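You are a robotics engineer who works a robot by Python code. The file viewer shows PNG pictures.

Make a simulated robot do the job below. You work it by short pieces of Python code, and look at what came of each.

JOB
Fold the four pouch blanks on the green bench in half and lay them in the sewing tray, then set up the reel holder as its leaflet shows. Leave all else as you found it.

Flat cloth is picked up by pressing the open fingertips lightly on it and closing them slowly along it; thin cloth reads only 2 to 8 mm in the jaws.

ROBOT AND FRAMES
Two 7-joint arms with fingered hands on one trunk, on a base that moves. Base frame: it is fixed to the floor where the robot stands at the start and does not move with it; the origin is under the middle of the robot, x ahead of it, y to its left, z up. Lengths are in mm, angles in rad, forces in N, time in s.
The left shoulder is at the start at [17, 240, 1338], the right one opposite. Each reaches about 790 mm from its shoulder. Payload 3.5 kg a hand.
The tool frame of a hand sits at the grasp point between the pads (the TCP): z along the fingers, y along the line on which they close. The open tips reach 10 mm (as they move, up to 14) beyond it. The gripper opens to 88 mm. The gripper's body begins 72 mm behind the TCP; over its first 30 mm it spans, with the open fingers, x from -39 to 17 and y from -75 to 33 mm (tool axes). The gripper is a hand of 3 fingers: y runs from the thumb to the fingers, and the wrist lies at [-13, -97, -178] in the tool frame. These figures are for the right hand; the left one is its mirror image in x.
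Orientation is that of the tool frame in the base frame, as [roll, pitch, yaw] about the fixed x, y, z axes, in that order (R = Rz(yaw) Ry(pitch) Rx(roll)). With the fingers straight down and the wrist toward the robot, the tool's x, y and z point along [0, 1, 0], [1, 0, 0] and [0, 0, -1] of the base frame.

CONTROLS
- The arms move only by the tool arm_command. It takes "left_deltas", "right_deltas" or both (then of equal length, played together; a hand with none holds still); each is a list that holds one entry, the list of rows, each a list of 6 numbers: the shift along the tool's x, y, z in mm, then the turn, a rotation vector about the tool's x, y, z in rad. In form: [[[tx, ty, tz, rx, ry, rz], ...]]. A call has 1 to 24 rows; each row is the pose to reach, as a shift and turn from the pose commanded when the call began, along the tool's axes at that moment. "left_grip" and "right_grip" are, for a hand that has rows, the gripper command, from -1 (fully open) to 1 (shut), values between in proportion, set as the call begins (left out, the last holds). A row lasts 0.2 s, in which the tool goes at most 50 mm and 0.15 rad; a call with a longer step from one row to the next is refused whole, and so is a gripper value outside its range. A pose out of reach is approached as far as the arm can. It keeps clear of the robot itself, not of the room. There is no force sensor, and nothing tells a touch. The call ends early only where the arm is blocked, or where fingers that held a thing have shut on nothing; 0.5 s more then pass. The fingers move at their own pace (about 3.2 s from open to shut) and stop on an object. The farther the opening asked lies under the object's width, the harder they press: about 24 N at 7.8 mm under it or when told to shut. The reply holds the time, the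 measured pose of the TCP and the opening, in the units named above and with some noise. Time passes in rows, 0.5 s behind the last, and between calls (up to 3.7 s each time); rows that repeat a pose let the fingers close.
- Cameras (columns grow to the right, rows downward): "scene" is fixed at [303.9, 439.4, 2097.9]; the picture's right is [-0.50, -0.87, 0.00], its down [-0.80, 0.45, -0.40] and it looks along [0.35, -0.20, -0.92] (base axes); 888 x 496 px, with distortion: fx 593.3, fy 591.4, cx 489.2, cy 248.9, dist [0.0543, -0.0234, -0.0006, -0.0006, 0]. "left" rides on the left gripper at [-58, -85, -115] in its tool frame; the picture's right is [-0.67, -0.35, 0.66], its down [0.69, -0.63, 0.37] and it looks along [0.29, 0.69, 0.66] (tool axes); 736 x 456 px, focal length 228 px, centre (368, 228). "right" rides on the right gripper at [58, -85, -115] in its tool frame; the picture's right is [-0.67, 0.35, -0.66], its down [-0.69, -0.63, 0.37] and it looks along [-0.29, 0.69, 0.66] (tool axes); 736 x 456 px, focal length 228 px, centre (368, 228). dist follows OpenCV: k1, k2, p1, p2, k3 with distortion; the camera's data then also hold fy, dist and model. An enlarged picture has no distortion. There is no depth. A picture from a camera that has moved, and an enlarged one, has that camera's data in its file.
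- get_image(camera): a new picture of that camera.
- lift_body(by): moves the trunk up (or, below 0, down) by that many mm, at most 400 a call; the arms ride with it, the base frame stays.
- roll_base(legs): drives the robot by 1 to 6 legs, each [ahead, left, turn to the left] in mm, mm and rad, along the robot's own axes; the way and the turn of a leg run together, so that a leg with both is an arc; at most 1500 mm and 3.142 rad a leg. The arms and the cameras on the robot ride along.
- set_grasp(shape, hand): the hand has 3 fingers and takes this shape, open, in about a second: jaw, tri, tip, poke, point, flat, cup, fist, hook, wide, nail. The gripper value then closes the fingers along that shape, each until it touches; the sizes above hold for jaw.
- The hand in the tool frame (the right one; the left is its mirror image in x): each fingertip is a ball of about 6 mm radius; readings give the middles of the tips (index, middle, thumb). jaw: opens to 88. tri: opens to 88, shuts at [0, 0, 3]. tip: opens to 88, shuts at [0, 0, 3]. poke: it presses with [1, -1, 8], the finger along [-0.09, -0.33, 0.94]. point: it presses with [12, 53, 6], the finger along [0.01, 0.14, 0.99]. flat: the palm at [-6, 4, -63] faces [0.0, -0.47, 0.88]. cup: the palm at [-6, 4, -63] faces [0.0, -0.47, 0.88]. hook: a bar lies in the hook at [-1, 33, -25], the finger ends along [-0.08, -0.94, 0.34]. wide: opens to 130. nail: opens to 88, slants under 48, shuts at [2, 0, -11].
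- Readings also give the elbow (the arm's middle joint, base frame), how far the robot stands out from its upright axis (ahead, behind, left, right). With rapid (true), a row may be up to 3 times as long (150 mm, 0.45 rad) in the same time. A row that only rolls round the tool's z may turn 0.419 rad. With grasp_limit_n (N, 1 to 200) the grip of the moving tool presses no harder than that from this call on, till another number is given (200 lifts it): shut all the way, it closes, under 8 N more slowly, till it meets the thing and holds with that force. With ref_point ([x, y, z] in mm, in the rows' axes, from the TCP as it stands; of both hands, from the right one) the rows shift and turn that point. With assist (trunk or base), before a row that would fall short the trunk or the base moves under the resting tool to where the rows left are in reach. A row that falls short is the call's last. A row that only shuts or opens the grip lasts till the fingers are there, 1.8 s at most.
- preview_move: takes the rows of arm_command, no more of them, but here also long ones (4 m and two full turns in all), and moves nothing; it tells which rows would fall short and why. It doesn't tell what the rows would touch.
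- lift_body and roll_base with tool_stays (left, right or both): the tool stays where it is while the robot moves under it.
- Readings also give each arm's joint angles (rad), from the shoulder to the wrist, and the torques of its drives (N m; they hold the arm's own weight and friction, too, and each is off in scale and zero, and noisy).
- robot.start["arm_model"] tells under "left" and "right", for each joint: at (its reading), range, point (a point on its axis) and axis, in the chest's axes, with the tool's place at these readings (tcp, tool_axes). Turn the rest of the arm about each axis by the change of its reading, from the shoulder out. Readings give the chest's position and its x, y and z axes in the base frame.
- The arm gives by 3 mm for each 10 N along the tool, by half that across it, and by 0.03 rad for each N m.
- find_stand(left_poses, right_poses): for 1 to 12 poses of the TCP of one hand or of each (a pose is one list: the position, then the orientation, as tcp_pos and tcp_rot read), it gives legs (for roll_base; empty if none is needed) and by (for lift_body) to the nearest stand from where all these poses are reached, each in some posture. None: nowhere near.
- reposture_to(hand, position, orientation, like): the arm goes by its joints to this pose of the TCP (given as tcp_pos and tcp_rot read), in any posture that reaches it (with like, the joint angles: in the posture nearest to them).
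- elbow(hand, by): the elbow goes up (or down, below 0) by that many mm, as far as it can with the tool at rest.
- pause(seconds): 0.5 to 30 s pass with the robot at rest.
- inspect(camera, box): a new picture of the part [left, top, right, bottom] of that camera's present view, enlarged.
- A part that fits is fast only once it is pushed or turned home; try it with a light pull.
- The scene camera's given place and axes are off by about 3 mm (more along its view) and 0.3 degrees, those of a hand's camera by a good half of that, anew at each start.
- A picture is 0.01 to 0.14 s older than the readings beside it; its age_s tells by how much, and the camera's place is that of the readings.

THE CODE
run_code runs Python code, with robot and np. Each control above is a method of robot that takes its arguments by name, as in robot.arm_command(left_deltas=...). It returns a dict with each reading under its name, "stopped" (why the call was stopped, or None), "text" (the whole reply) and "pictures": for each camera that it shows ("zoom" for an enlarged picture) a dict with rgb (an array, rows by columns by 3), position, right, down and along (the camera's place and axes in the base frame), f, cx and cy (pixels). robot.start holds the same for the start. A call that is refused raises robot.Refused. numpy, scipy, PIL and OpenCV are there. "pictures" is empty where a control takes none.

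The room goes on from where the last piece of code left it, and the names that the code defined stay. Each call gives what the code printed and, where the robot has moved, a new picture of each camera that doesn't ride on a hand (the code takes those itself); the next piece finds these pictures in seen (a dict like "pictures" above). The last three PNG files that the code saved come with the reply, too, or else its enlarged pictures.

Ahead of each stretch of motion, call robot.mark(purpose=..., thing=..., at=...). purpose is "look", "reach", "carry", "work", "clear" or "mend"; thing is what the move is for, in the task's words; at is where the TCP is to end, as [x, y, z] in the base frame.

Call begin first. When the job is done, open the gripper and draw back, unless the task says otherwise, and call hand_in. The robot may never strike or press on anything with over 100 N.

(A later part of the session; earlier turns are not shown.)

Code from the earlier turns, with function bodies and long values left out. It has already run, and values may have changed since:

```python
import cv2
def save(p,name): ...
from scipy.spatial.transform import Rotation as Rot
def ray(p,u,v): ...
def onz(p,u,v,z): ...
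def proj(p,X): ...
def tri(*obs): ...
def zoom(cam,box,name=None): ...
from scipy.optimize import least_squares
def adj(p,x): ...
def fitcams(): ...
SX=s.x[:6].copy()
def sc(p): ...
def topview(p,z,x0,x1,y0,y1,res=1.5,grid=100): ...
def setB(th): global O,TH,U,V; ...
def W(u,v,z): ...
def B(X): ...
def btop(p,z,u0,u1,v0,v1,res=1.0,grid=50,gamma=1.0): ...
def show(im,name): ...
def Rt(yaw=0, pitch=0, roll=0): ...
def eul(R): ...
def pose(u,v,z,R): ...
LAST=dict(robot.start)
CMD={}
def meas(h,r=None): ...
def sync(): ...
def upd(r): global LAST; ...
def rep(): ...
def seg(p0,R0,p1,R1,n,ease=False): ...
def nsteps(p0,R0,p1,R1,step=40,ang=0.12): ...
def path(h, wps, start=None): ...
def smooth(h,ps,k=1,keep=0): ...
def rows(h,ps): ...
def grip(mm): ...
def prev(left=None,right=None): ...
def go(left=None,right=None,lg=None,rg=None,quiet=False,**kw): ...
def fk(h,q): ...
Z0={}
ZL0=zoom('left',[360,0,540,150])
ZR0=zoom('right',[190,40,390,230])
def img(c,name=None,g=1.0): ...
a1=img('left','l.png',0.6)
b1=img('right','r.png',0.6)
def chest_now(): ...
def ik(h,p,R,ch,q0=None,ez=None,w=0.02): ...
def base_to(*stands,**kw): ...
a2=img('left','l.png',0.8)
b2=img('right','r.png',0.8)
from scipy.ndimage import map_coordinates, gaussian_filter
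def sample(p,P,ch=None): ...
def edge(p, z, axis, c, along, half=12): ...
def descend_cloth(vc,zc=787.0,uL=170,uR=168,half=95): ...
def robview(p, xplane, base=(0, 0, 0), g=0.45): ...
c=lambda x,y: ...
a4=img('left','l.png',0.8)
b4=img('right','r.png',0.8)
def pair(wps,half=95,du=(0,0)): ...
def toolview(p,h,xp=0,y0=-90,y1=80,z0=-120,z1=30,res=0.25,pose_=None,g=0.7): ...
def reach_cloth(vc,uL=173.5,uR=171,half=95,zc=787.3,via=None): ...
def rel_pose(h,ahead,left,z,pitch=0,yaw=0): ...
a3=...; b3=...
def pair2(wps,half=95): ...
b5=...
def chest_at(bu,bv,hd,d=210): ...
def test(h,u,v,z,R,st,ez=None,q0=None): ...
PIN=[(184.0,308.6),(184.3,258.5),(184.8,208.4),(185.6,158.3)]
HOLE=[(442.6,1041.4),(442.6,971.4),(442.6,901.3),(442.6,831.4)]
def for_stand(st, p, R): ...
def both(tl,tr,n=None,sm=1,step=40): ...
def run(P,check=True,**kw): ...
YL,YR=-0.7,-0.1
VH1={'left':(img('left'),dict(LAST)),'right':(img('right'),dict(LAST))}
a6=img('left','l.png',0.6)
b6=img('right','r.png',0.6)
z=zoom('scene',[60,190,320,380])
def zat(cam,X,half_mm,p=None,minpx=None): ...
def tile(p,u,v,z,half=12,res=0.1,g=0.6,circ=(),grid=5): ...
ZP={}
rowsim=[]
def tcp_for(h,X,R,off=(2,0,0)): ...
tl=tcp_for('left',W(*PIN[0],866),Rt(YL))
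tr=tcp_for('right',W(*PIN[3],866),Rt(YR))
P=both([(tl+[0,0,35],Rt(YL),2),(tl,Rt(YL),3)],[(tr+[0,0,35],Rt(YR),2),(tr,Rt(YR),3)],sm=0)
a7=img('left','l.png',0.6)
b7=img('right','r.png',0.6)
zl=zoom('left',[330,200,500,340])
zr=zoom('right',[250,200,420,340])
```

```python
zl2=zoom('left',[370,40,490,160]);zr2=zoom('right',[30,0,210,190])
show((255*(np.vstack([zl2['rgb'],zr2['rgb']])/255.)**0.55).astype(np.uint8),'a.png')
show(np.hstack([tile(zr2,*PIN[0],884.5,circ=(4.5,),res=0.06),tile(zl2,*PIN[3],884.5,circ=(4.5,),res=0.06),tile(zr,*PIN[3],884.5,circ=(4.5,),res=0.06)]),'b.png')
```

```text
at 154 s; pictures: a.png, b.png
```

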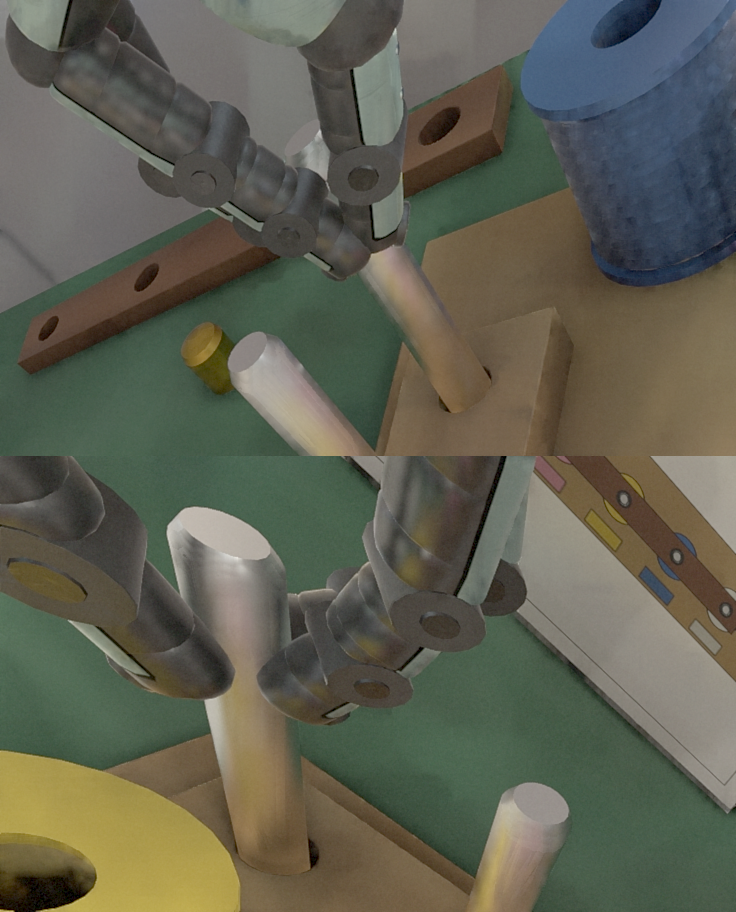

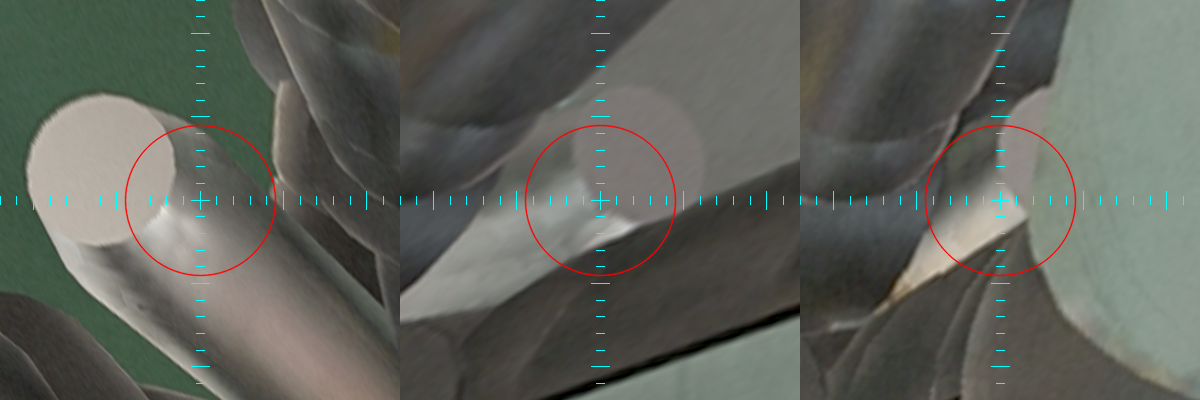

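```python
robot.mark(purpose='carry',thing='pins 1 and 4',at=[float(x) for x in W(*HOLE[3],866)])
dl=W(1.5,3.0,0)-W(0,0,0);dr=W(1,-2.0,0)-W(0,0,0)
P=both([(CMD['left'][0]-dl*0.7+[0,0,10],CMD['left'][1],3)],[(CMD['right'][0]-dr*0.7+[0,0,10],CMD['right'][1],3)],sm=0)
r=run(P,check=False)
print(LAST['left_fingertips'],LAST['right_fingertips'])
zl2=zoom('left',[370,40,490,160]);zr2=zoom('right',[30,0,210,190])
show((255*(np.vstack([zl2['rgb'],zr2['rgb']])/255.)**0.55).astype(np.uint8),'a.png')
```

```text
left B [182.  305.4 875.7] err [ 0.3  0.5 -0.3] rot err [ 0. -3.  3.] open 3.9 elbow [  94.  663. 1013.] q [0.87, 0.18, -0.98, 1.59, 0.77, -1.64, 1.36]
right B [186.1 162.4 876.4] err [1.  0.7 0.4] rot err [-3. -3.  3.] open 0.0 elbow [-173.   37. 1052.] q [0.59, 0.89, -0.69, 1.86, 0.97, -1.32, 1.08]
t 155.4 base [-232.   517.9] -0.296 chest [-236.9  519.1 1213.8] bow 0.077 out [550.0, 260.0, 310.0, 520.0] travel [-289.0, 165.0] stopped None
[[-6.1, 0.3, 0.6], [9.1, 8.6, 4.7], [0.3, -8.3, 2.1]] [[5.7, -0.4, 1.8], [-9.3, 10.2, 4.2], [-0.2, -7.9, 2.2]]
at 155 s; pictures: scene, a.png
```

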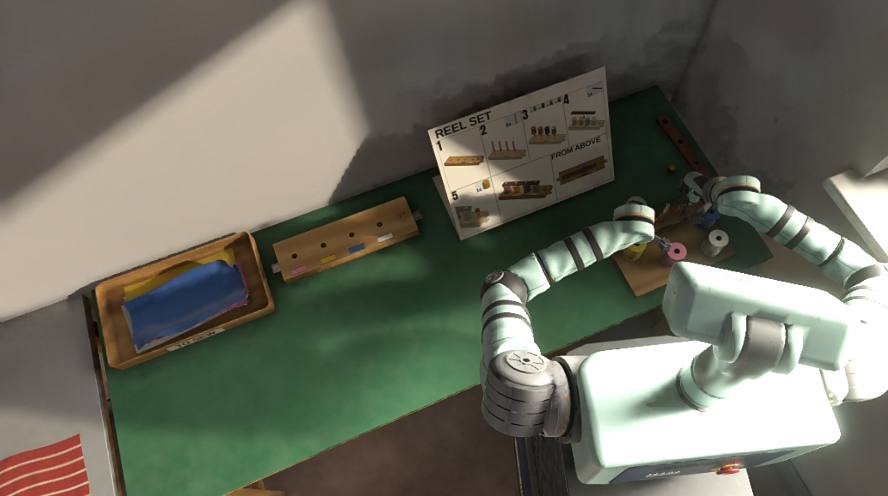

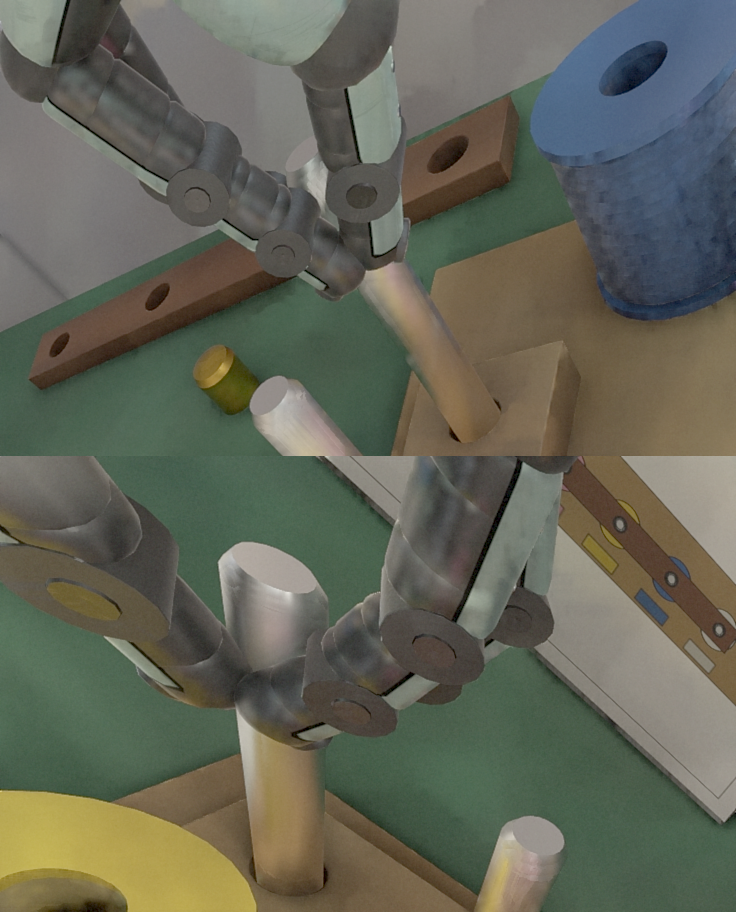

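```python
P=both([(CMD['left'][0]+[0,0,14],CMD['left'][1],2),(CMD['left'][0]+[0,0,102],CMD['left'][1],4)],[(CMD['right'][0]+[0,0,14],CMD['right'][1],2),(CMD['right'][0]+[0,0,102],CMD['right'][1],4)],sm=0)
r=run(P)
print(LAST['left_fingertips'],LAST['right_fingertips'])
a8=img('left','l.png',0.6);b8=img('right','r.png',0.6)
def pinviews():
    Vw={}
    for h in('left','right'):
        p,R=meas(h)
        for cam in('left','right'):
            Vw[h,cam]=zat(cam,np.array([p+R@[0,0,-18],p+R@[0,0,80]]),14)
    return Vw
Vw=pinviews()
show((255*(np.vstack([np.hstack([Vw[h,c]['rgb'] for c in('left','right')]) for h in('left','right')])/255.)**0.6).astype(np.uint8),'a.png')
```

```text
left B [182.  306.  978.6] err [0.4 1.1 0.6] rot err [ 0. -3.  3.] open 2.3 elbow [ 126.  649. 1057.] q [1.04, 0.2, -0.88, 1.74, 1.08, -1.95, 1.52]
right B [186.3 162.6 979. ] err [1.2 1.  1. ] rot err [-3. -3.  3.] open 0.0 elbow [-156.   16. 1104.] q [0.75, 1.0, -0.62, 2.0, 1.26, -1.56, 1.21]
t 157.3 base [-232.   517.9] -0.296 chest [-236.6  518.9 1213.5] bow 0.077 out [550.0, 260.0, 310.0, 540.0] travel [-289.0, 165.0] stopped None
[[-5.8, 3.9, 3.1], [11.5, 8.7, 3.2], [-2.6, -4.6, 1.4]] [[5.1, -2.6, 2.6], [-9.9, 9.6, 4.1], [-0.2, -7.9, 2.2]]
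at 157 s; pictures: scene, l.png, r.png, a.png
```

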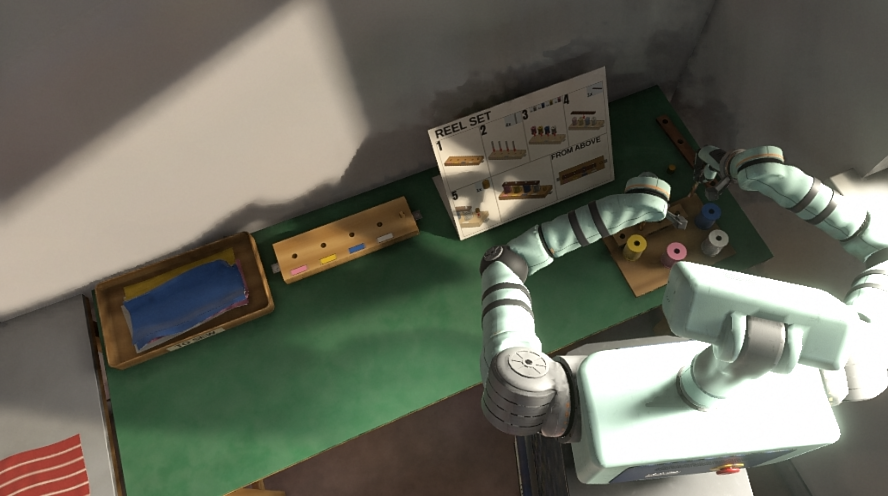

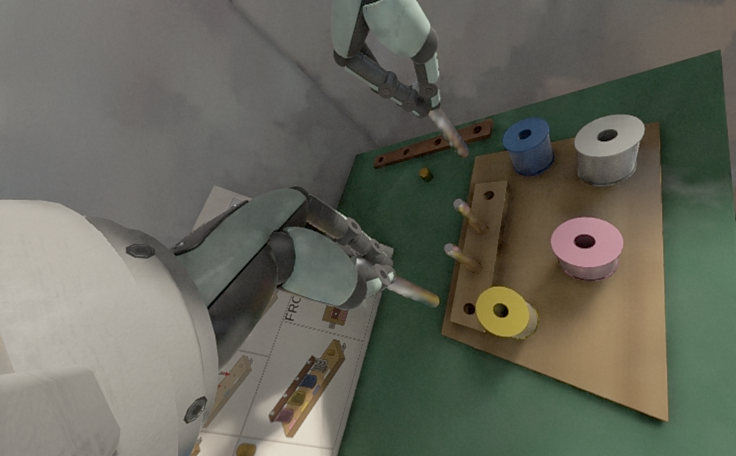

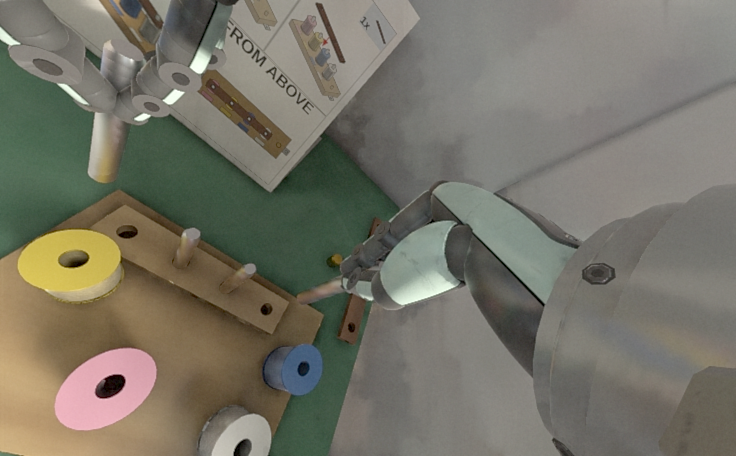

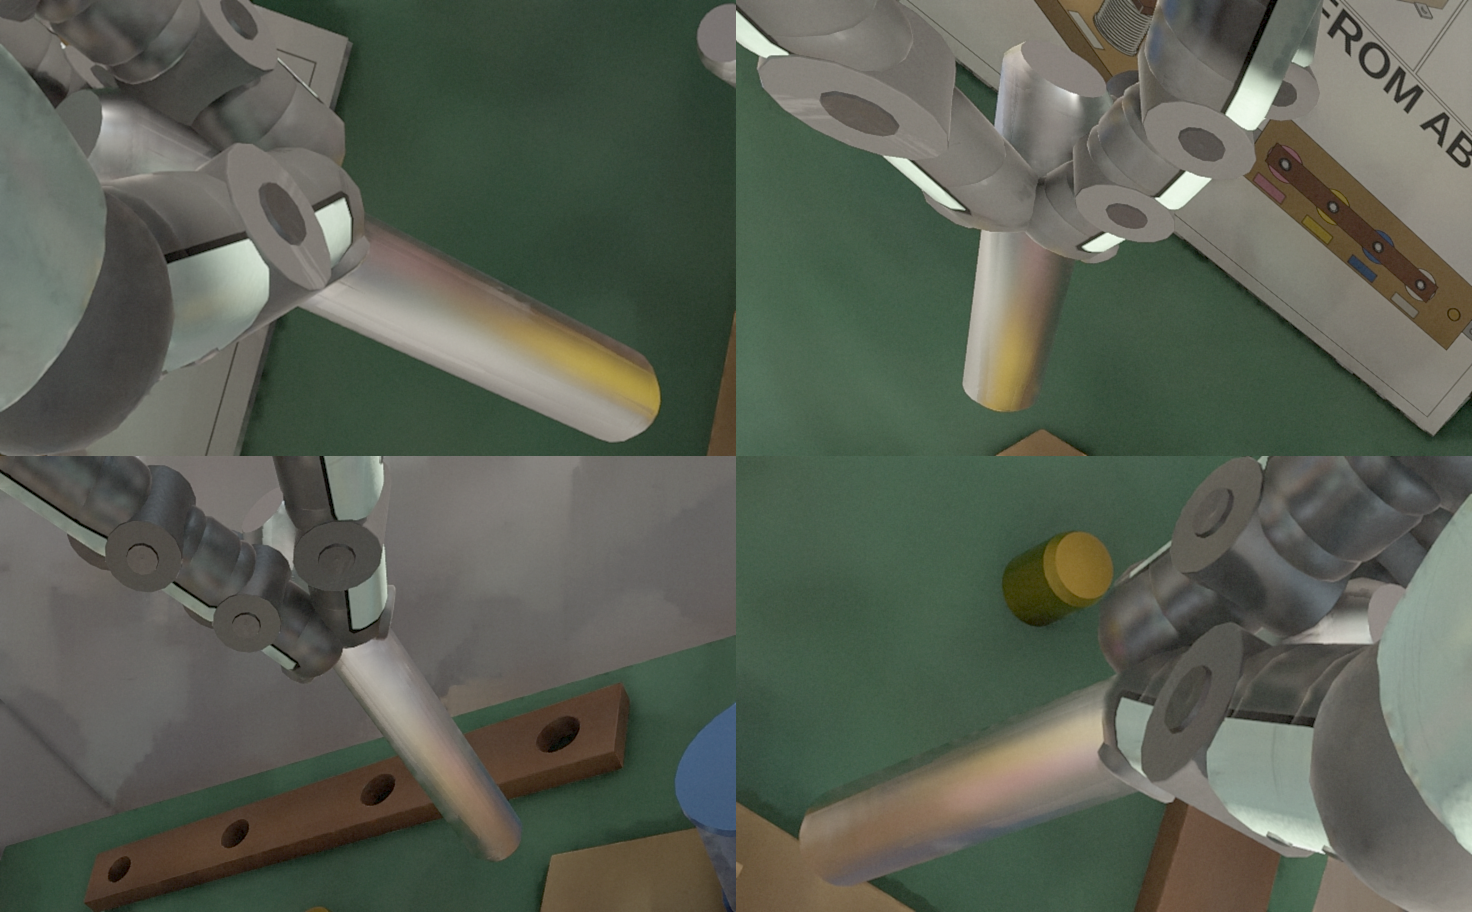

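```python
def circle_pts(c,a,r,n=48):
    a=a/np.linalg.norm(a);e1=np.cross(a,[1,0,0]) if abs(a[0])<0.9 else np.cross(a,[0,1,0]);e1/=np.linalg.norm(e1);e2=np.cross(a,e1)
    t=np.linspace(0,2*np.pi,n,endpoint=False);return c+r*(np.outer(np.cos(t),e1)+np.outer(np.sin(t),e2))
def line_ray_dist(c,a,o,d):
    n=np.cross(a,d);n/=np.linalg.norm(n);return (c-o)@n
def circ_ray_dist(c,a,r,o,d):
    X=o+d*((c-o)@a)/(d@a);return np.linalg.norm(X-c)-r
def fit_cyl(obs,top0,a0,r=6.0,L0=96,fixL=False,rt=4.5):
    # obs: list of (pic, kind, (u,v)); kinds: side, bot (lower rim), top (top disc rim), topc (its centre)
    def un(x):
        a=np.array([x[3],x[4],-1.0]);a/=np.linalg.norm(a);return x[:3],a,(L0 if fixL else x[5])
    def res(x):
        t,a,L=un(x);out=[]
        for p,k,uv in obs:
            o,d=ray(p,*uv)
            if k=='side': out.append(abs(line_ray_dist(t,a,o,d))-r)
            elif k=='bot': out.append(circ_ray_dist(t+a*L,a,r,o,d)*abs(d@a))
            elif k=='top': out.append(circ_ray_dist(t,a,rt,o,d)*abs(d@a))
            elif k=='topc': w=(t-o)-d*((t-o)@d);out+=list(w)
        out.append(0.01*(x[5]-L0));return out
    s_=least_squares(res,list(top0)+[a0[0]/-a0[2],a0[1]/-a0[2],L0])
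    t,a,L=un(s_.x);return t,a,L,s_.fun
def intool(h,X,vec=False):
    p,R=meas(h);return R.T@(np.array(X) if vec else np.array(X)-p)
def ob(p,kind,pts,ox=0,oy=0): return [(p,kind,(x-ox,y-oy)) for x,y in pts]
oL=ob(Vw['left','left'],'side',[(400,233),(600,335),(320,316),(580,430)])+ob(Vw['left','left'],'bot',[(660,400),(645,430),(612,442)])\
  +ob(Vw['left','right'],'side',[(980,240),(965,360),(1070,262),(1046,375),(998,100)],736)+ob(Vw['left','right'],'bot',[(975,403),(1005,412),(1030,405)],736)+ob(Vw['left','right'],'topc',[(1063,67)],736)
oR=ob(Vw['right','left'],'side',[(345,672),(470,833),(400,643),(505,805)],0,456)+ob(Vw['right','left'],'bot',[(500,861),(517,850)],0,456)\
  +ob(Vw['right','right'],'side',[(1080,688),(850,788),(1100,785),(880,873)],736,456)+ob(Vw['right','right'],'bot',[(800,835),(810,868),(835,885)],736,456)+ob(Vw['right','right'],'top',[(1369,615),(1385,587)],736,456)+ob(Vw['right','left'],'top',[(243,528),(262,500)],0,456)
for h,o_ in(('left',oL),('right',oR)):
    p,R=meas(h);t,a_,L,f=fit_cyl(o_,p+[0,0,18],[0,0,-1]);print(h,'top',intool(h,t),'axis',np.round(intool(h,a_,True),3).tolist(),'L',round(L,1),'bottom',intool(h,t+a_*L),np.round(f,2).tolist())
```

```text
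left top [  3.    3.8 -21.2] axis [-0.024, -0.142, 0.99] L 90.4 bottom [ 0.8 -9.1 68.3] [-0.26, -0.48, -0.38, -0.26, -0.0, -0.08, -0.21, -0.21, -0.2, -0.62, 0.13, -0.27, 0.16, 0.19, -0.35, 0.05, -0.08, -0.01, -0.06]
right top [  0.3  -3.6 -19.5] axis [-0.045, -0.001, 0.999] L 99.0 bottom [-4.2 -3.8 79.4] [-0.77, -1.43, -1.01, -1.76, -0.06, -0.37, -1.48, -0.44, -0.61, -0.39, 0.4, 0.26, 0.07, -1.47, 0.89, 0.45, 0.21, 0.03]
at 157 s; pictures: none, as the robot has not moved
```

```python
def fit_circle(p,c,r,win=3.0,n=48,free_r=False,it=2):
    c=np.array(c,float);H,Wd=p['rgb'].shape[:2];im=p['rgb'].astype(float)**0.7
    if (c-p['position'])@p['along']<20: return None
    for k in range(it):
        pts=[];th=np.linspace(0,2*np.pi,n,endpoint=False);s_=np.arange(-win,win+.01,0.1)
        for t in th:
            acc=0;ok=True
            for dt in(-0.04,0,0.04):
                e=np.array([np.cos(t+dt),np.sin(t+dt),0]);uv=proj(p,c+np.outer(r+s_,e))
                if uv.min()<1 or uv[:,0].max()>Wd-2 or uv[:,1].max()>H-2: ok=False;break
                acc=acc+np.stack([map_coordinates(im[...,q],[uv[:,1],uv[:,0]],order=1) for q in range(3)],1)
            if not ok: continue
            pxmm=np.linalg.norm(uv[-1]-uv[0])/(2*win);sg=max(1.5,0.6/pxmm/0.1)
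            g=np.linalg.norm(gaussian_filter(acc,(sg,0),order=(1,0),mode='nearest'),axis=1);i=g.argmax()
            if 1<i<len(g)-2: pts.append(c[:2]+(r+s_[i])*np.array([np.cos(t),np.sin(t)]))
        if len(pts)<n*0.5: return None
        pts=np.array(pts)
        f=lambda x:np.linalg.norm(pts-x[:2],axis=1)-(x[2] if free_r else r)+0*x[2]
        x=least_squares(f,[c[0],c[1],r],loss='cauchy',f_scale=0.25).x;c[:2]=x[:2];win=max(1.5,win*0.6)
    e=abs(f(x));return c,(x[2] if free_r else r),float((e<0.45).sum()/n)
FEAT={'ry':(W(140.7,303.2,843.6),6.8),'rp':(W(87.5,229.6,843.6),6.8),'rw':(W(77.7,125.5,843.6),6.8),'rb':(W(144,104,843.6),6.8),'cap':(W(303.8,101.2,799),8.0)}
for i,(u,v) in enumerate(HOLE): FEAT['h%d'%i]=(W(u,v,805.7),6.65)
for i,(u,v) in enumerate([(226.5,29.3),(296.5,33.9),(366.2,38.6),(436,43.3)]): FEAT['b%d'%i]=(W(u,v,791),7.3)
for i,(u,v) in enumerate(PIN): FEAT['p%d'%i]=(W(u,v,884),4.5)
PICS=[('left',ZL0,1),('right',ZR0,1),('left',a1,1),('right',b1,1),('right',b2,1),('left',a2,1),('left',a4,0),('right',b4,0),('left',a6,1),('right',b6,1),('left',a7,0),('right',b7,0),('left',a8,0),('right',b8,0),('left',VH1['left'][0],0),('right',VH1['right'][0],0),('right',b5,0),('left',a3,0),('right',b3,0)]+[('scene',Z0[k],1) for k in('holdL','holdR','pins','reels','bar')]
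OBS=[]
for j,(cam,p,pins) in enumerate(PICS):
    q=sc(p) if cam=='scene' else p;line=[]
    for k,(c,r_) in FEAT.items():
        if k[0]=='p' and not pins and k in('p0','p3'): continue
        f=fit_circle(q,c,r_)
        if f and f[2]>0.62: OBS.append((j,k,proj(q,f[0]),f[2]));line.append('%s %s'%(k,np.round(B(f[0])-B(c),1)[:2].tolist()))
    print(j,cam,B(p['position']).round(),'; '.join(line))
```

```text
0 left [-291.  315. 1099.] ry [-0.1, 0.1]; rp [0.2, 0.3]; rw [0.5, 0.6]; rb [0.3, 0.8]; cap [2.8, 0.8]; b0 [-1.6, 1.8]; b1 [-2.1, 1.8]; b2 [-2.4, 2.0]; b3 [-2.8, 1.9]; p0 [-2.4, 0.3]; p1 [-1.5, 0.7]; p2 [-1.2, 1.2]; p3 [-1.1, 1.5]
1 right [-165.   37. 1159.] ry [0.6, 1.0]; rp [0.5, 1.0]; rw [0.7, 0.7]; rb [1.0, 0.7]; cap [2.2, 2.1]; b0 [0.1, -0.2]; b1 [-0.1, -0.3]; b2 [0.1, -0.3]; b3 [0.2, -0.1]; p0 [-0.2, 1.1]; p1 [0.4, 1.2]; p2 [0.6, 1.2]; p3 [0.6, 1.3]
2 left [-183.  433. 1107.] h0 [-0.8, 1.1]; h1 [0.0, -1.0]; h2 [-0.3, 1.2]; h3 [0.5, -1.1]; p1 [0.5, 0.9]
3 right [-175.  360. 1106.] ry [1.3, 0.6]; rp [1.5, 1.3]; rw [-0.8, -0.4]; b1 [0.0, 1.0]; b2 [1.1, 0.8]; b3 [-0.1, 1.1]; p0 [0.0, -0.5]; p2 [-1.4, -1.3]; p3 [0.7, -1.6]
4 right [  46.  452. 1105.] cap [-0.2, -1.8]; b0 [0.4, -0.6]; b1 [0.5, -0.7]; b2 [0.5, 0.5]; b3 [0.8, 1.4]; p0 [0.2, 2.9]; p2 [0.6, -1.4]; p3 [0.3, -1.7]
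5 left [  47.  525. 1106.] h0 [1.2, -0.8]; h1 [0.2, -0.0]; h2 [-1.9, 1.6]; h3 [0.1, -1.4]; p0 [0.6, 0.1]
6 left [ 141. 1219. 1080.] 
7 right [ 148. 1149. 1078.] h0 [-0.0, -2.3]; h2 [1.3, -0.3]
8 left [  83.  323. 1051.] ry [2.3, -1.0]; rp [2.4, -0.8]; rw [2.6, -0.8]; rb [2.8, -0.8]; cap [1.4, -0.7]; b0 [2.3, 0.1]; b1 [2.2, 0.3]; b2 [1.6, 0.3]; b3 [1.8, 0.5]; p0 [1.3, -0.8]; p1 [1.6, -0.6]; p2 [2.1, -0.3]; p3 [2.2, -0.2]
9 right [ 107.  229. 1050.] ry [-0.1, 1.3]; rp [-0.6, 0.8]; rb [-0.1, 0.0]; cap [1.1, 0.7]; b0 [0.4, 0.5]; p0 [-0.6, 1.5]; p1 [-0.2, 1.3]; p2 [0.1, 1.1]; p3 [-0.1, 0.8]
10 left [ 80. 317. 981.] ry [2.0, -1.1]; rp [2.3, -0.7]; rw [2.5, -0.5]; rb [2.5, -0.2]; b0 [1.7, 1.0]; b2 [0.6, 0.8]; b3 [0.6, 0.6]; p1 [1.0, -0.2]; p2 [1.5, 0.4]
11 right [107. 228. 981.] rp [-0.8, 1.0]; rb [-0.0, -0.5]; b0 [0.5, 0.6]; b3 [-0.2, 0.1]; p1 [0.2, 1.7]; p2 [0.4, 1.2]
12 left [  79.  315. 1094.] ry [2.0, -1.7]; rp [2.2, -0.9]; rb [2.8, -0.9]; b0 [2.4, -0.2]; b1 [2.1, 0.1]; b2 [1.8, 0.0]; b3 [1.2, -0.3]; p1 [1.8, -0.9]; p2 [2.1, -0.7]
13 right [ 107.  229. 1093.] ry [-0.1, 1.2]; rp [-0.5, 0.9]; rb [-0.4, 0.1]; cap [1.1, 1.5]; b0 [0.3, 0.6]; b2 [-1.9, -1.4]; p1 [-0.1, 1.3]; p2 [0.1, 1.1]
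14 left [ 168. 1098. 1052.] 
15 right [ 227. 1021. 1051.] 
16 right [ 273. 1243. 1025.] 
17 left [  94.  813. 1062.] h2 [1.0, 0.0]; h3 [1.2, -0.7]
18 right [  91.  740. 1060.] h0 [-0.1, 0.8]; h1 [0.5, 0.9]; h2 [0.3, 1.2]; b1 [-1.0, -1.6]; b2 [-1.0, -1.5]; b3 [-0.8, -1.5]
19 scene [-240.  831. 2098.] h0 [0.3, 0.1]; h1 [0.3, 0.2]; h2 [0.2, 0.2]
20 scene [-240.  831. 2098.] h2 [0.1, 0.1]; h3 [0.0, -0.1]
21 scene [-240.  831. 2098.] ry [0.1, -0.1]; rp [0.0, -0.1]; rw [0.1, -0.2]; rb [0.0, -0.2]; b0 [-0.0, 0.2]; p0 [-0.7, 0.4]; p1 [-0.3, 0.4]; p2 [-0.1, 0.5]; p3 [-0.3, 0.6]
22 scene [-240.  831. 2098.] ry [0.1, -0.1]; rp [0.0, -0.0]; rw [0.1, -0.2]; rb [0.0, -0.2]; p0 [-0.7, 0.4]; p1 [-0.3, 0.4]; p2 [-0.1, 0.5]; p3 [-0.3, 0.6]
23 scene [-240.  831. 2098.] cap [0.4, -0.1]; b0 [0.1, 0.0]; b1 [-0.1, 0.1]; b2 [-0.0, 0.1]; b3 [0.0, 0.0]; p3 [-0.2, 0.4]
at 157 s; pictures: none, as the robot has not moved
```

```python
PRIOR_R=dict(left=0.003,right=0.003)
def camfix(p,x,g=None):
    q=dict(p);M=np.stack([p['right'],p['down'],p['along']],1);M2=M@Rot.from_rotvec(x[:3]).as_matrix();pos=np.array(p['position'])+M@x[3:6]
    if g is not None: M2=Rot.from_rotvec(g[:3]).as_matrix()@M2;pos=pos+g[3:6]
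    q['right'],q['down'],q['along']=M2.T;q['position']=pos;return q
GRP=[]  # (cam, group id, pic, feature, uv, sigma px)
gid={0:0,1:1,8:2,9:3,10:4,11:5,12:6,13:7,17:8,18:9}
for j,k,uv,w in OBS:
    cam,p,_=PICS[j]
    if cam=='scene': GRP.append((cam,None,p,k,uv,0.2/1400*p['f']))
    elif j in gid and not(j==18 and k[0]=='b') and not(j==13 and k=='b2'): GRP.append((cam,gid[j],p,k,uv,max(0.25,0.0008*p['f'])))
def addzoom(cam,g,keys,base=None,fix=None):
    base=base or img(cam)
    for k in keys:
        c,r_=FEAT[k];uv=proj(base,c)
        if not(8<uv[0]<728 and 8<uv[1]<448): continue
        q=zat(cam,c,r_+10,base);f=fit_circle(q,c,r_,win=3.5)
        if f and f[2]>0.7: GRP.append((cam,g,q,k,proj(q,f[0]),0.0005*q['f']));print(cam,k,np.round(B(f[0])-B(c),1)[:2].tolist(),round(f[2],2),end='; ')
    print()
for cam,g in(('left',6),('right',7)): addzoom(cam,g,['ry','rp','rw','rb','cap','b0','b1','b2','b3','p1','p2'])
def BA():
    ks=sorted({o[3] for o in GRP});ng=max(o[1] for o in GRP if o[1] is not None)+1
    def un(x): return x[:6],x[6:12],x[12:18],x[18:18+6*ng].reshape(ng,6),x[18+6*ng:].reshape(-1,3)
    def res(x):
        xl,xr,xs,G,X=un(x);out=[]
        for cam,g,p,k,uv,sg in GRP:
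            q=adj(p,xs) if cam=='scene' else camfix(p,xl if cam=='left' else xr,G[g])
            out+=list((proj(q,X[ks.index(k)])-uv)/sg)
        for c_ in(xl,xr): out+=list(c_[:3]/0.003)+list(c_[3:]/1.7)
        out+=list(xs[:3]/0.005)+list(xs[3:]/3)
        out+=list((G[:,:3]/0.0012).ravel())+list((G[:,3:]/0.55).ravel())
        for pre in('r','h','b','p'):
            zs_=[X[i][2] for i,k in enumerate(ks) if k[0]==pre]
            if len(zs_)>1: out+=list((np.array(zs_)-np.mean(zs_))/0.15)
        return np.array(out)
    x0=np.concatenate([np.zeros(12),SX,np.zeros(6*ng)]+[FEAT[k][0] for k in ks])
    xs_=np.concatenate([np.tile([.001]*3+[1]*3,3+ng),np.ones(3*len(ks))])
    s_=least_squares(res,x0,x_scale=xs_,loss='soft_l1',max_nfev=25)
    xl,xr,xs,G,X=un(s_.x);k_=np.array([1000]*3+[1]*3)
    print('left',xl*k_,'right',xr*k_,'scene',xs*k_,'rms',np.sqrt(np.mean(s_.fun**2)).round(2));print((G*k_).round(1))
    return xl,xr,xs,{k:X[i] for i,k in enumerate(ks)}
XL,XR,XS,PT=BA()
for k in PT: print(k,B(PT[k]),end='; ')
```

```text
left ry [1.8, -1.1] 1.0; left rp [2.0, -0.8] 1.0; left rw [2.3, -0.4] 1.0; left rb [2.0, -0.1] 1.0; left cap [2.1, 0.0] 0.94; left b0 [1.6, 1.2] 0.98; left b1 [0.8, 1.4] 0.98; left b2 [0.2, 1.4] 1.0; left b3 [-0.4, 1.4] 0.98; left p1 [1.0, -0.3] 0.94; left p2 [1.2, 0.2] 0.88; 
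right ry [-0.2, 0.7] 1.0; right rp [-0.6, 0.4] 0.94; right rb [-0.2, -0.5] 1.0; right cap [1.2, -0.1] 1.0; right b0 [0.1, -0.5] 0.98; right p1 [-0.4, 1.0] 0.83; right p2 [-0.2, 0.8] 0.96; 
left [ 0.3  0.2  0.9 -0.1 -0.2 -1.8] right [ 0.8 -0.4  0.5  0.9  0.5  1.9] scene [ 5.1 -0.5  1.7 -0.2 -1.  -1.4] rms 0.67
[[ 0.1 -0.6  0.1  0.3  0.   0.1]
 [ 0.1  0.1 -0.  -0.3 -0.1  0.1]
 [ 0.2  0.6 -0.  -0.2 -0.  -0.3]
 [-0.5 -0.2 -0.1  0.   0.  -0. ]
 [ 0.7  0.4  0.1 -0.2 -0.   0. ]
 [-0.4 -0.1 -0.1  0.2 -0.1 -0.1]
 [-0.6 -0.5 -0.3 -0.   0.2  0.3]
 [ 0.9  0.3  0.3  0.2  0.  -0. ]
 [ 0.1  0.1  0.1  0.   0.1 -0.1]
 [ 0.1 -0.   0.  -0.1 -0.   0. ]]
b0 [228.   28.2 790.2]; b1 [297.9  32.8 790.2]; b2 [367.7  37.5 790.2]; b3 [437.6  42.2 790.3]; cap [304.3 101.6 801.2]; h0 [ 443.6 1040.8  805.9]; h1 [443.7 970.8 805.9]; h2 [443.6 900.8 805.9]; h3 [443.5 830.5 805.9]; p0 [184.2 308.  884.2]; p1 [184.9 258.1 884.3]; p2 [185.6 208.1 884.3]; p3 [186.3 158.1 884.3]; rb [145.  103.2 844.1]; rp [ 88.4 228.8 844.1]; rw [ 78.7 124.7 844.2]; ry [141.7 302.4 844.1];
at 157 s; pictures: 332_zoom.png, 333_zoom.png, 334_zoom.png
```

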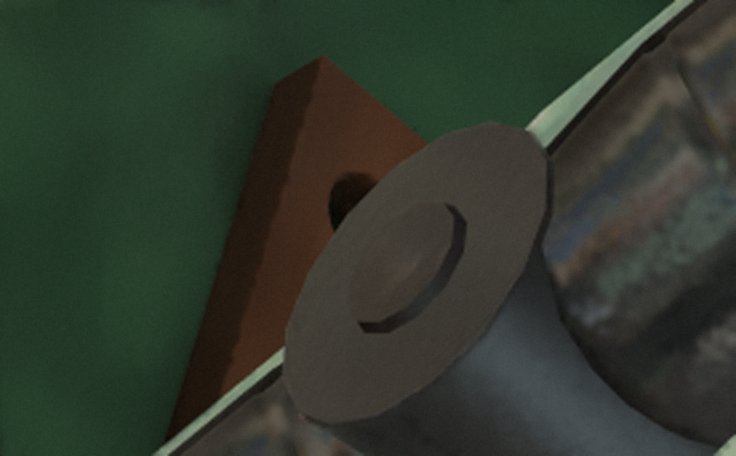

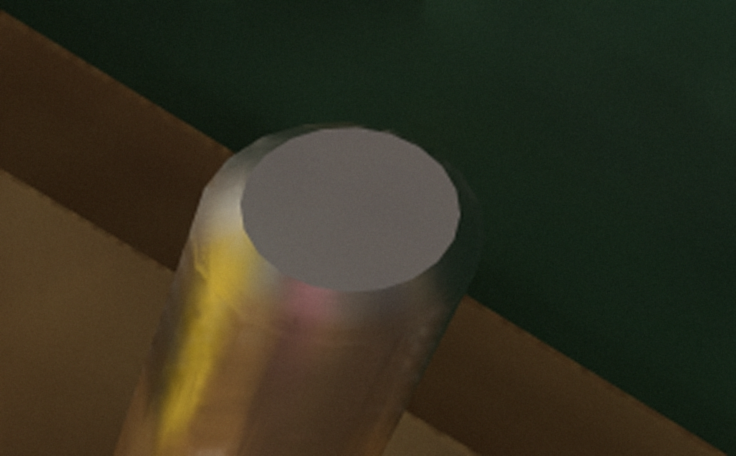

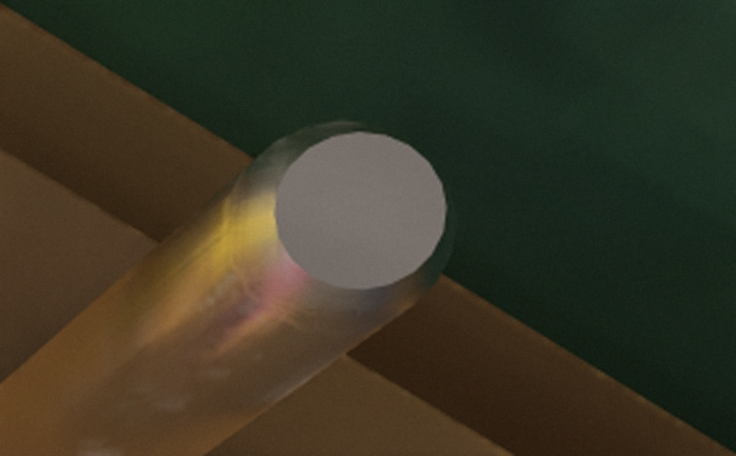

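```python
SX=XS.copy()
def fx(cam,p): return sc(p) if cam=='scene' else camfix(p,XL if cam=='left' else XR)
def cimg(cam): return fx(cam,img(cam))
def zat(cam,X,half_mm,p=None):
    p=p or cimg(cam);P=np.atleast_2d(X);pts=np.vstack([P+d*half_mm for d in np.vstack([np.eye(3),-np.eye(3)])]);uv=proj(p,pts)
    H,Wd=p['rgb'].shape[:2];x0,y0=np.floor(uv.min(0));x1,y1=np.ceil(uv.max(0))
    return fx(cam,zoom(cam,[max(0,x0),max(0,y0),min(Wd,x1),min(H,y1)]))
def edge_along(p,X,e,win,tang=None):
    s_=np.arange(-win,win+.01,0.05);H,Wd=p['rgb'].shape[:2]
    if '_g' not in p: p['_g']=p['rgb'].astype(float)**0.6
    acc=0
    for dt in((-0.6,0,0.6) if tang is not None else (0,)):
        uv=proj(p,X+(0 if tang is None else tang*dt)+np.outer(s_,e))
        if uv.min()<1 or uv[:,0].max()>Wd-2 or uv[:,1].max()>H-2: return None
        acc=acc+np.stack([map_coordinates(p['_g'][...,q],[uv[:,1],uv[:,0]],order=1) for q in range(3)],1)
    pxmm=np.linalg.norm(uv[-1]-uv[0])/(2*win);g=np.linalg.norm(gaussian_filter(acc,(max(2,1.0/pxmm/0.05),0),order=(1,0),mode='nearest'),axis=1);i=g.argmax()
    if not 2<i<len(g)-3: return None
    return proj(p,X+e*s_[i])
def cyl_obs(p,t,a,L,r,s0,s1,win,bot=True):
    out=[];o=p['position']
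    w=(o-t)-a*((o-t)@a);D=np.linalg.norm(w);w/=D;n=np.cross(a,w);al=np.arcsin(r/D)
    for sg in(1,-1):
        e=sg*n*np.cos(al)+w*np.sin(al)
        for s_ in np.arange(s0,s1,3.0):
            uv=edge_along(p,t+a*s_+e*r,e,win,a)
            if uv is not None: out.append((p,'side',tuple(uv)))
    if bot:
        for ph in np.linspace(-1.0,1.0,13):
            e=w*np.cos(ph)+n*np.sin(ph);X=t+a*L+e*r;d=(X-o)/np.linalg.norm(X-o);tg=np.cross(a,e);nn=np.cross(d,tg);nn/=np.linalg.norm(nn)
            uv=edge_along(p,X,nn,win,tg*0.3)
            if uv is not None: out.append((p,'bot',tuple(uv)))
    return out
def fit_cyl(obs,t0,a0,L0,r=6.0,fixL=False,free_r=False,rt=4.5,prior=None):
    Rr=[(k,*ray(p,*uv)) for p,k,uv in obs]
    def un(x):
        a=np.array([x[3],x[4],-1.0]);a/=np.linalg.norm(a);return x[:3],a,(L0 if fixL else x[5]),(x[6] if free_r else r)
    def res(x):
        t,a,L,rr=un(x);out=[]
        for k,o,d in Rr:
            if k=='side': out.append(abs(line_ray_dist(t,a,o,d))-rr)
            elif k=='bot': out.append(circ_ray_dist(t+a*L,a,rr,o,d)*np.sqrt(1-(d@a)**2))
            elif k=='top': out.append(circ_ray_dist(t,a,rt,o,d)*abs(d@a))
            elif k=='topc': out+=list(2*((t-o)-d*((t-o)@d)))
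        out+=[0.01*(x[5]-L0),0.01*(x[6]-r)]+list(0.003*(x[:3]-t0))
        if prior: out+=list(prior(t,a,L))
        return out
    s_=least_squares(res,list(t0)+[a0[0]/-a0[2],a0[1]/-a0[2],L0,r],loss='cauchy',f_scale=0.2,x_scale=[1,1,1,.01,.01,1,.2])
    return (*un(s_.x),s_.fun)
def draw_cyl(p,t,a,L,r,obs=(),g=0.6,rt=4.5):
    im=np.ascontiguousarray((255*(p['rgb']/255.)**g).astype(np.uint8));o=p['position']
    w=(o-t)-a*((o-t)@a);D=np.linalg.norm(w);w/=D;n=np.cross(a,w);al=np.arcsin(r/D)
    pl=lambda P,c=False:cv2.polylines(im,[np.round(proj(p,P)*16).astype(np.int32)],c,(255,0,0),1,cv2.LINE_AA,4)
    for sg in(1,-1):
        e=sg*n*np.cos(al)+w*np.sin(al);pl(np.array([t+e*r,t+a*L+e*r]))
    pl(circle_pts(t+a*L,a,r),True);pl(circle_pts(t,a,rt),True)
    for q,k,uv in obs:
        if q is p: cv2.circle(im,(int(round(uv[0])),int(round(uv[1]))),2,(0,255,255),-1)
    return im
# standing pin 2: its radius
t=PT['p1'].copy();a_=np.array([0,0,-1.]);vs=[zat(c,np.array([t,t+a_*80]),12) for c in('left','right')]
o_=sum([cyl_obs(q,t,a_,80,6,6,70,1.5,bot=False) for q in vs],[]);f=fit_cyl(o_,t,a_,80,free_r=True);print('standing pin',B(f[0]),f[1].round(3).tolist(),'r',f[3])
RP=float(f[3])
Vc={k:fx(k[1],v) for k,v in Vw.items()}
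ims=[]
for h,o0 in(('left',oL),('right',oR)):
    p,R=meas(h);o1=[(next(Vc[k] for k in Vw if Vw[k] is q),kk,uv) for q,kk,uv in o0]
    t,a_,L,_,f=fit_cyl(o1,p+[0,0,18],[0,0,-1],92,r=RP)
    for win in(1.5,0.8):
        o2=[x for x in o1 if x[1][:3]=='top']+sum([cyl_obs(Vc[h,c],t,a_,L,RP,48,L-3,win) for c in('left','right')],[])
        t,a_,L,_,f=fit_cyl(o2,t,a_,L,r=RP)
    print(h,'top',intool(h,t),'axis',np.round(intool(h,a_,True),3).tolist(),'L',round(L,1),'bottom',intool(h,t+a_*L),'med',np.median(abs(f)).round(2))
    ims.append(np.hstack([draw_cyl(Vc[h,c],t,a_,L,RP,o2) for c in('left','right')]))
show(np.vstack(ims),'a.png')
```

```text
standing pin [185.1 257.9 884.3] [0.004, -0.001, -1.0] r 5.9645719310984635
left top [  4.1   5.8 -19.2] axis [-0.016, -0.14, 0.99] L 93.3 bottom [ 2.5 -7.3 73.1] med 0.07
right top [ -7.1   1.6 -16.4] axis [0.03, -0.054, 0.998] L 95.3 bottom [-4.3 -3.5 78.7] med 0.1
at 157 s; pictures: a.png
```

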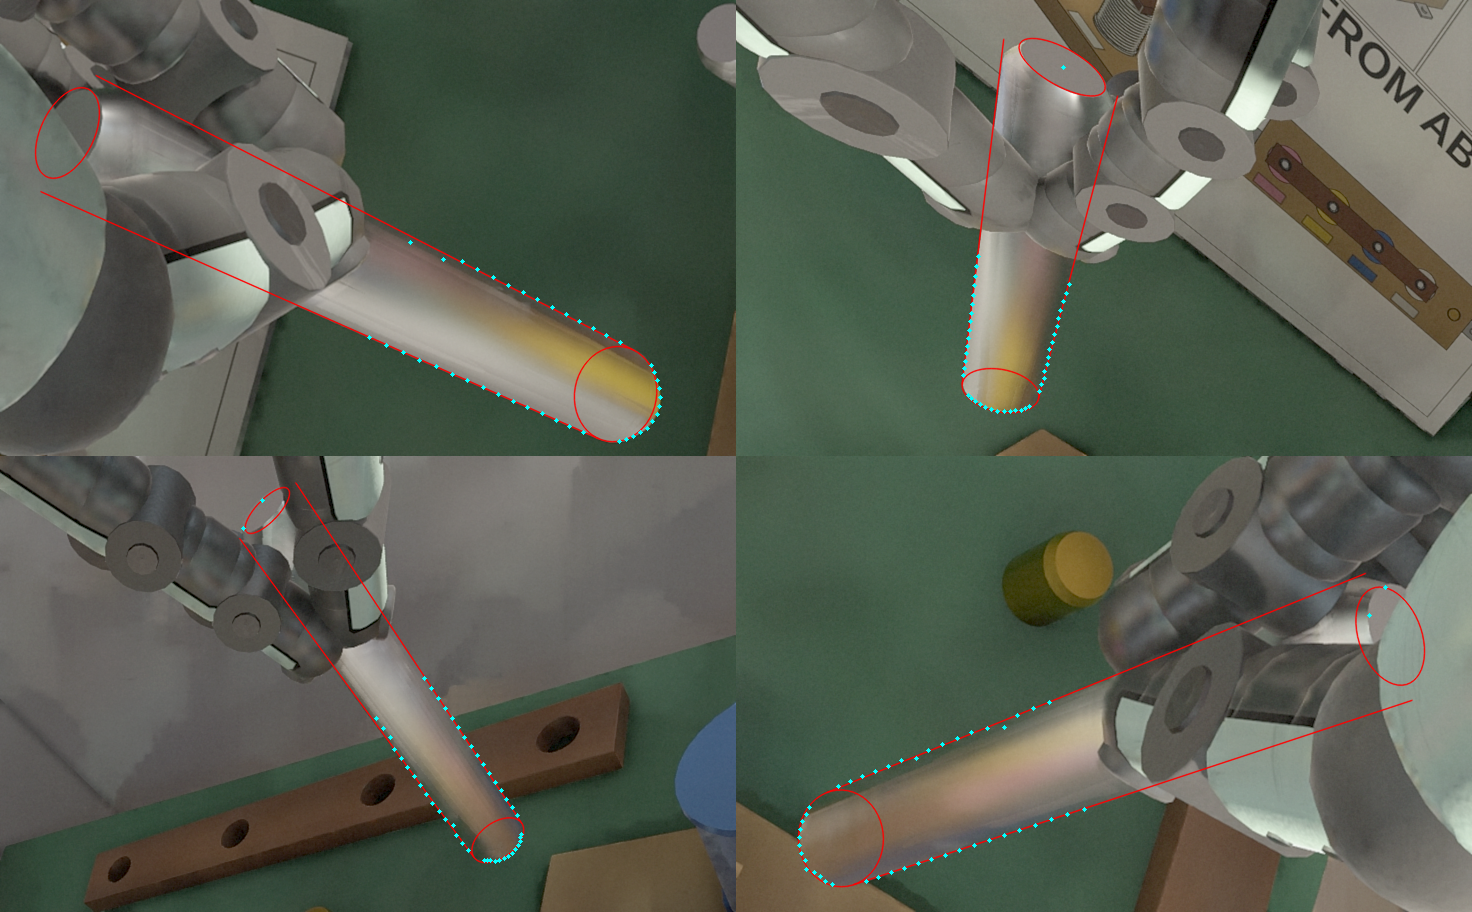

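```python
HOLEW=[PT['h%d'%i].copy() for i in range(4)]
GR={'left':dict(t=np.array([4.1,5.8,-19.2]),a=np.array([-0.016,-0.14,0.99]),L=94.0),'right':dict(t=np.array([-7.1,1.6,-16.4]),a=np.array([0.03,-0.054,0.998]),L=94.5)}
def upright(R,a):
    v=R@a/np.linalg.norm(a);ax=np.cross(v,[0,0,-1]);s_=np.linalg.norm(ax)
    return R if s_<1e-9 else Rot.from_rotvec(ax/s_*np.arcsin(s_)).as_matrix()@R
def pose_for(h,X,yaw):
    # TCP pose that puts the held cylinder upright with its lower rim's centre at X
    g=GR[h];R=upright(Rt(yaw),g['a']);return np.array(X)-R@(g['t']+g['a']/np.linalg.norm(g['a'])*g['L']),R
r=base_to((-200,935,0.03))
print(LAST['left_fingertips'],LAST['right_fingertips'])
tl=pose_for('left',HOLEW[0]+[0,0,16],-0.5);tr=pose_for('right',HOLEW[2]+[0,0,16],0.5)
P=both([(tl[0]+[0,0,30]-U*12,tl[1]),(*tl,2)],[(tr[0]+[0,0,30]-U*12,tr[1]),(*tr,2)])
r=run(P)
print(LAST['left_fingertips'],LAST['right_fingertips'])
a9=img('left','l.png',0.6);b9=img('right','r.png',0.6)
```

```text
left B [261.3 838.9 978.5] err [0. 0. 0.] rot err [0. 0. 0.] open 0.0 elbow [ 106. 1148. 1057.] q [1.04, 0.21, -0.88, 1.74, 1.08, -1.95, 1.52]
right B [308.  703.6 979.1] err [0. 0. 0.] rot err [0. 0. 0.] open 0.0 elbow [  26.  460. 1104.] q [0.75, 1.0, -0.62, 2.0, 1.26, -1.56, 1.21]
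t 160.9 base [-196.3  916.1] 0.009 chest [-201.9  916.8 1213.5] bow 0.077 out [550.0, 260.0, 310.0, 540.0] travel [-289.0, 165.0] stopped stopped in leg 1: the held thing left the tool; the commanded pose is now the measured one
[[-4.5, 2.8, 4.4], [10.2, 1.5, 2.1], [-0.2, -5.3, 1.6]] [[5.6, -4.3, 1.2], [-9.9, 9.6, 4.1], [-2.1, -8.3, 2.6]]
left B [ 439.5 1039.   896.1] err [0.4 0.1 0.1] rot err [4. 1. 0.] open 0.0 elbow [  90. 1255. 1064.] q [0.94, 0.54, -0.74, 1.23, 1.06, -0.99, 0.44]
right B [440.3 905.8 899.8] err [ 0.5 -0.4  0.1] rot err [-3. -2. -4.] open 0.0 elbow [ 125.  666. 1085.] q [1.12, 0.31, -0.85, 1.03, 1.0, -1.09, 0.64]
t 163.2 base [-196.3  916.1] 0.009 chest [-201.   917.3 1213.6] bow 0.078 out [680.0, 260.0, 410.0, 330.0] travel [-289.0, 165.0] stopped None
[[-4.5, 2.8, 4.4], [9.8, 1.6, 2.2], [0.5, -3.7, 2.1]] [[4.1, -7.3, 0.1], [-8.4, 10.3, 4.4], [-3.2, -7.0, 1.7]]
at 165 s; pictures: scene, l.png, r.png
```

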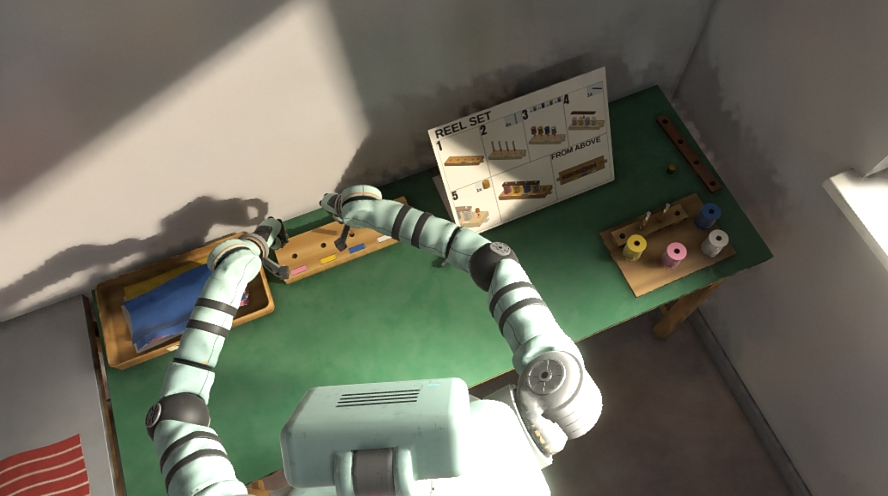

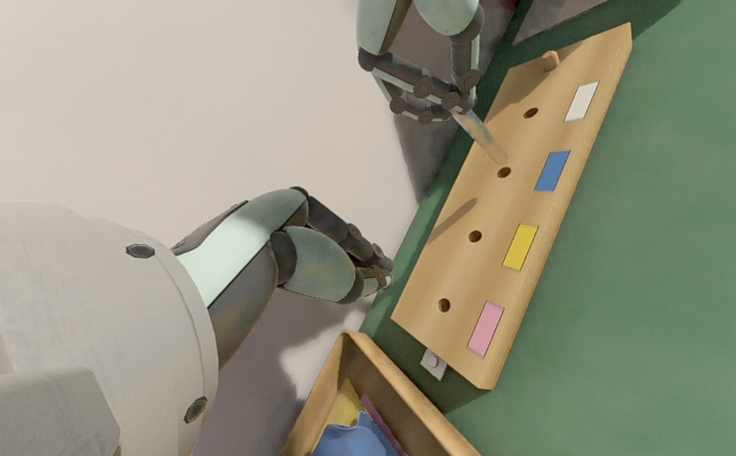

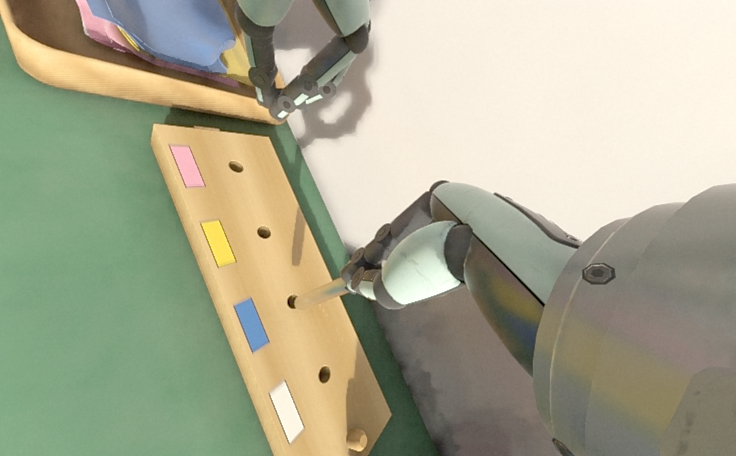

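```python
z=zoom('scene',[400,215,520,295],'z.png')
def fit_pin(h,cams=('left','right'),s0=45,wins=(3,1.5,0.8),guess=None,name=None,extra=()):
    g=guess or GR[h];p,R=meas(h);t=p+R@g['t'];a_=R@g['a']/np.linalg.norm(g['a']);L=g['L']
    vs=[zat(c,np.array([t,t+a_*L]),14) for c in cams]
    t_in=t.copy();a_in=a_.copy()
    for win in wins:
        o2=sum([cyl_obs(q,t,a_,L,RP,s0,L-3,win) for q in vs],[])
        t,a_,L,_,f=fit_cyl(o2,t,a_,L,r=RP,fixL=True)
    print(h,'top',intool(h,t),'axis tool',np.round(intool(h,a_,True),3).tolist(),'axis B',np.round([a_@U,a_@V],3).tolist(),'bottom B',B(t+a_*L),'med',np.median(abs(f)).round(2),'inl',(abs(f)<0.3).mean().round(2))
    return dict(t=intool(h,t),a=intool(h,a_,True),L=L),(t,a_,L),np.hstack([draw_cyl(q,t,a_,L,RP,o2)[:456] for q in vs]),vs
g,wpin,im,vs=fit_pin('right');show(im,'a.png')
for c,q in zip(('left','right'),vs):
    f=fit_circle(q,HOLEW[2],6.65);print(c,f and (B(f[0]),f[2]))
```

```text
right top [ -5.7   0.2 -11.9] axis tool [0.006, -0.073, 0.997] axis B [-0.003, -0.033] bottom B [442.1 897.8 817.5] med 0.12 inl 0.76
left (array([442.7, 900.2, 805.9]), 0.5625)
right (array([444.1, 900. , 805.9]), 0.2916666666666667)
at 165 s; pictures: z.png, a.png
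```

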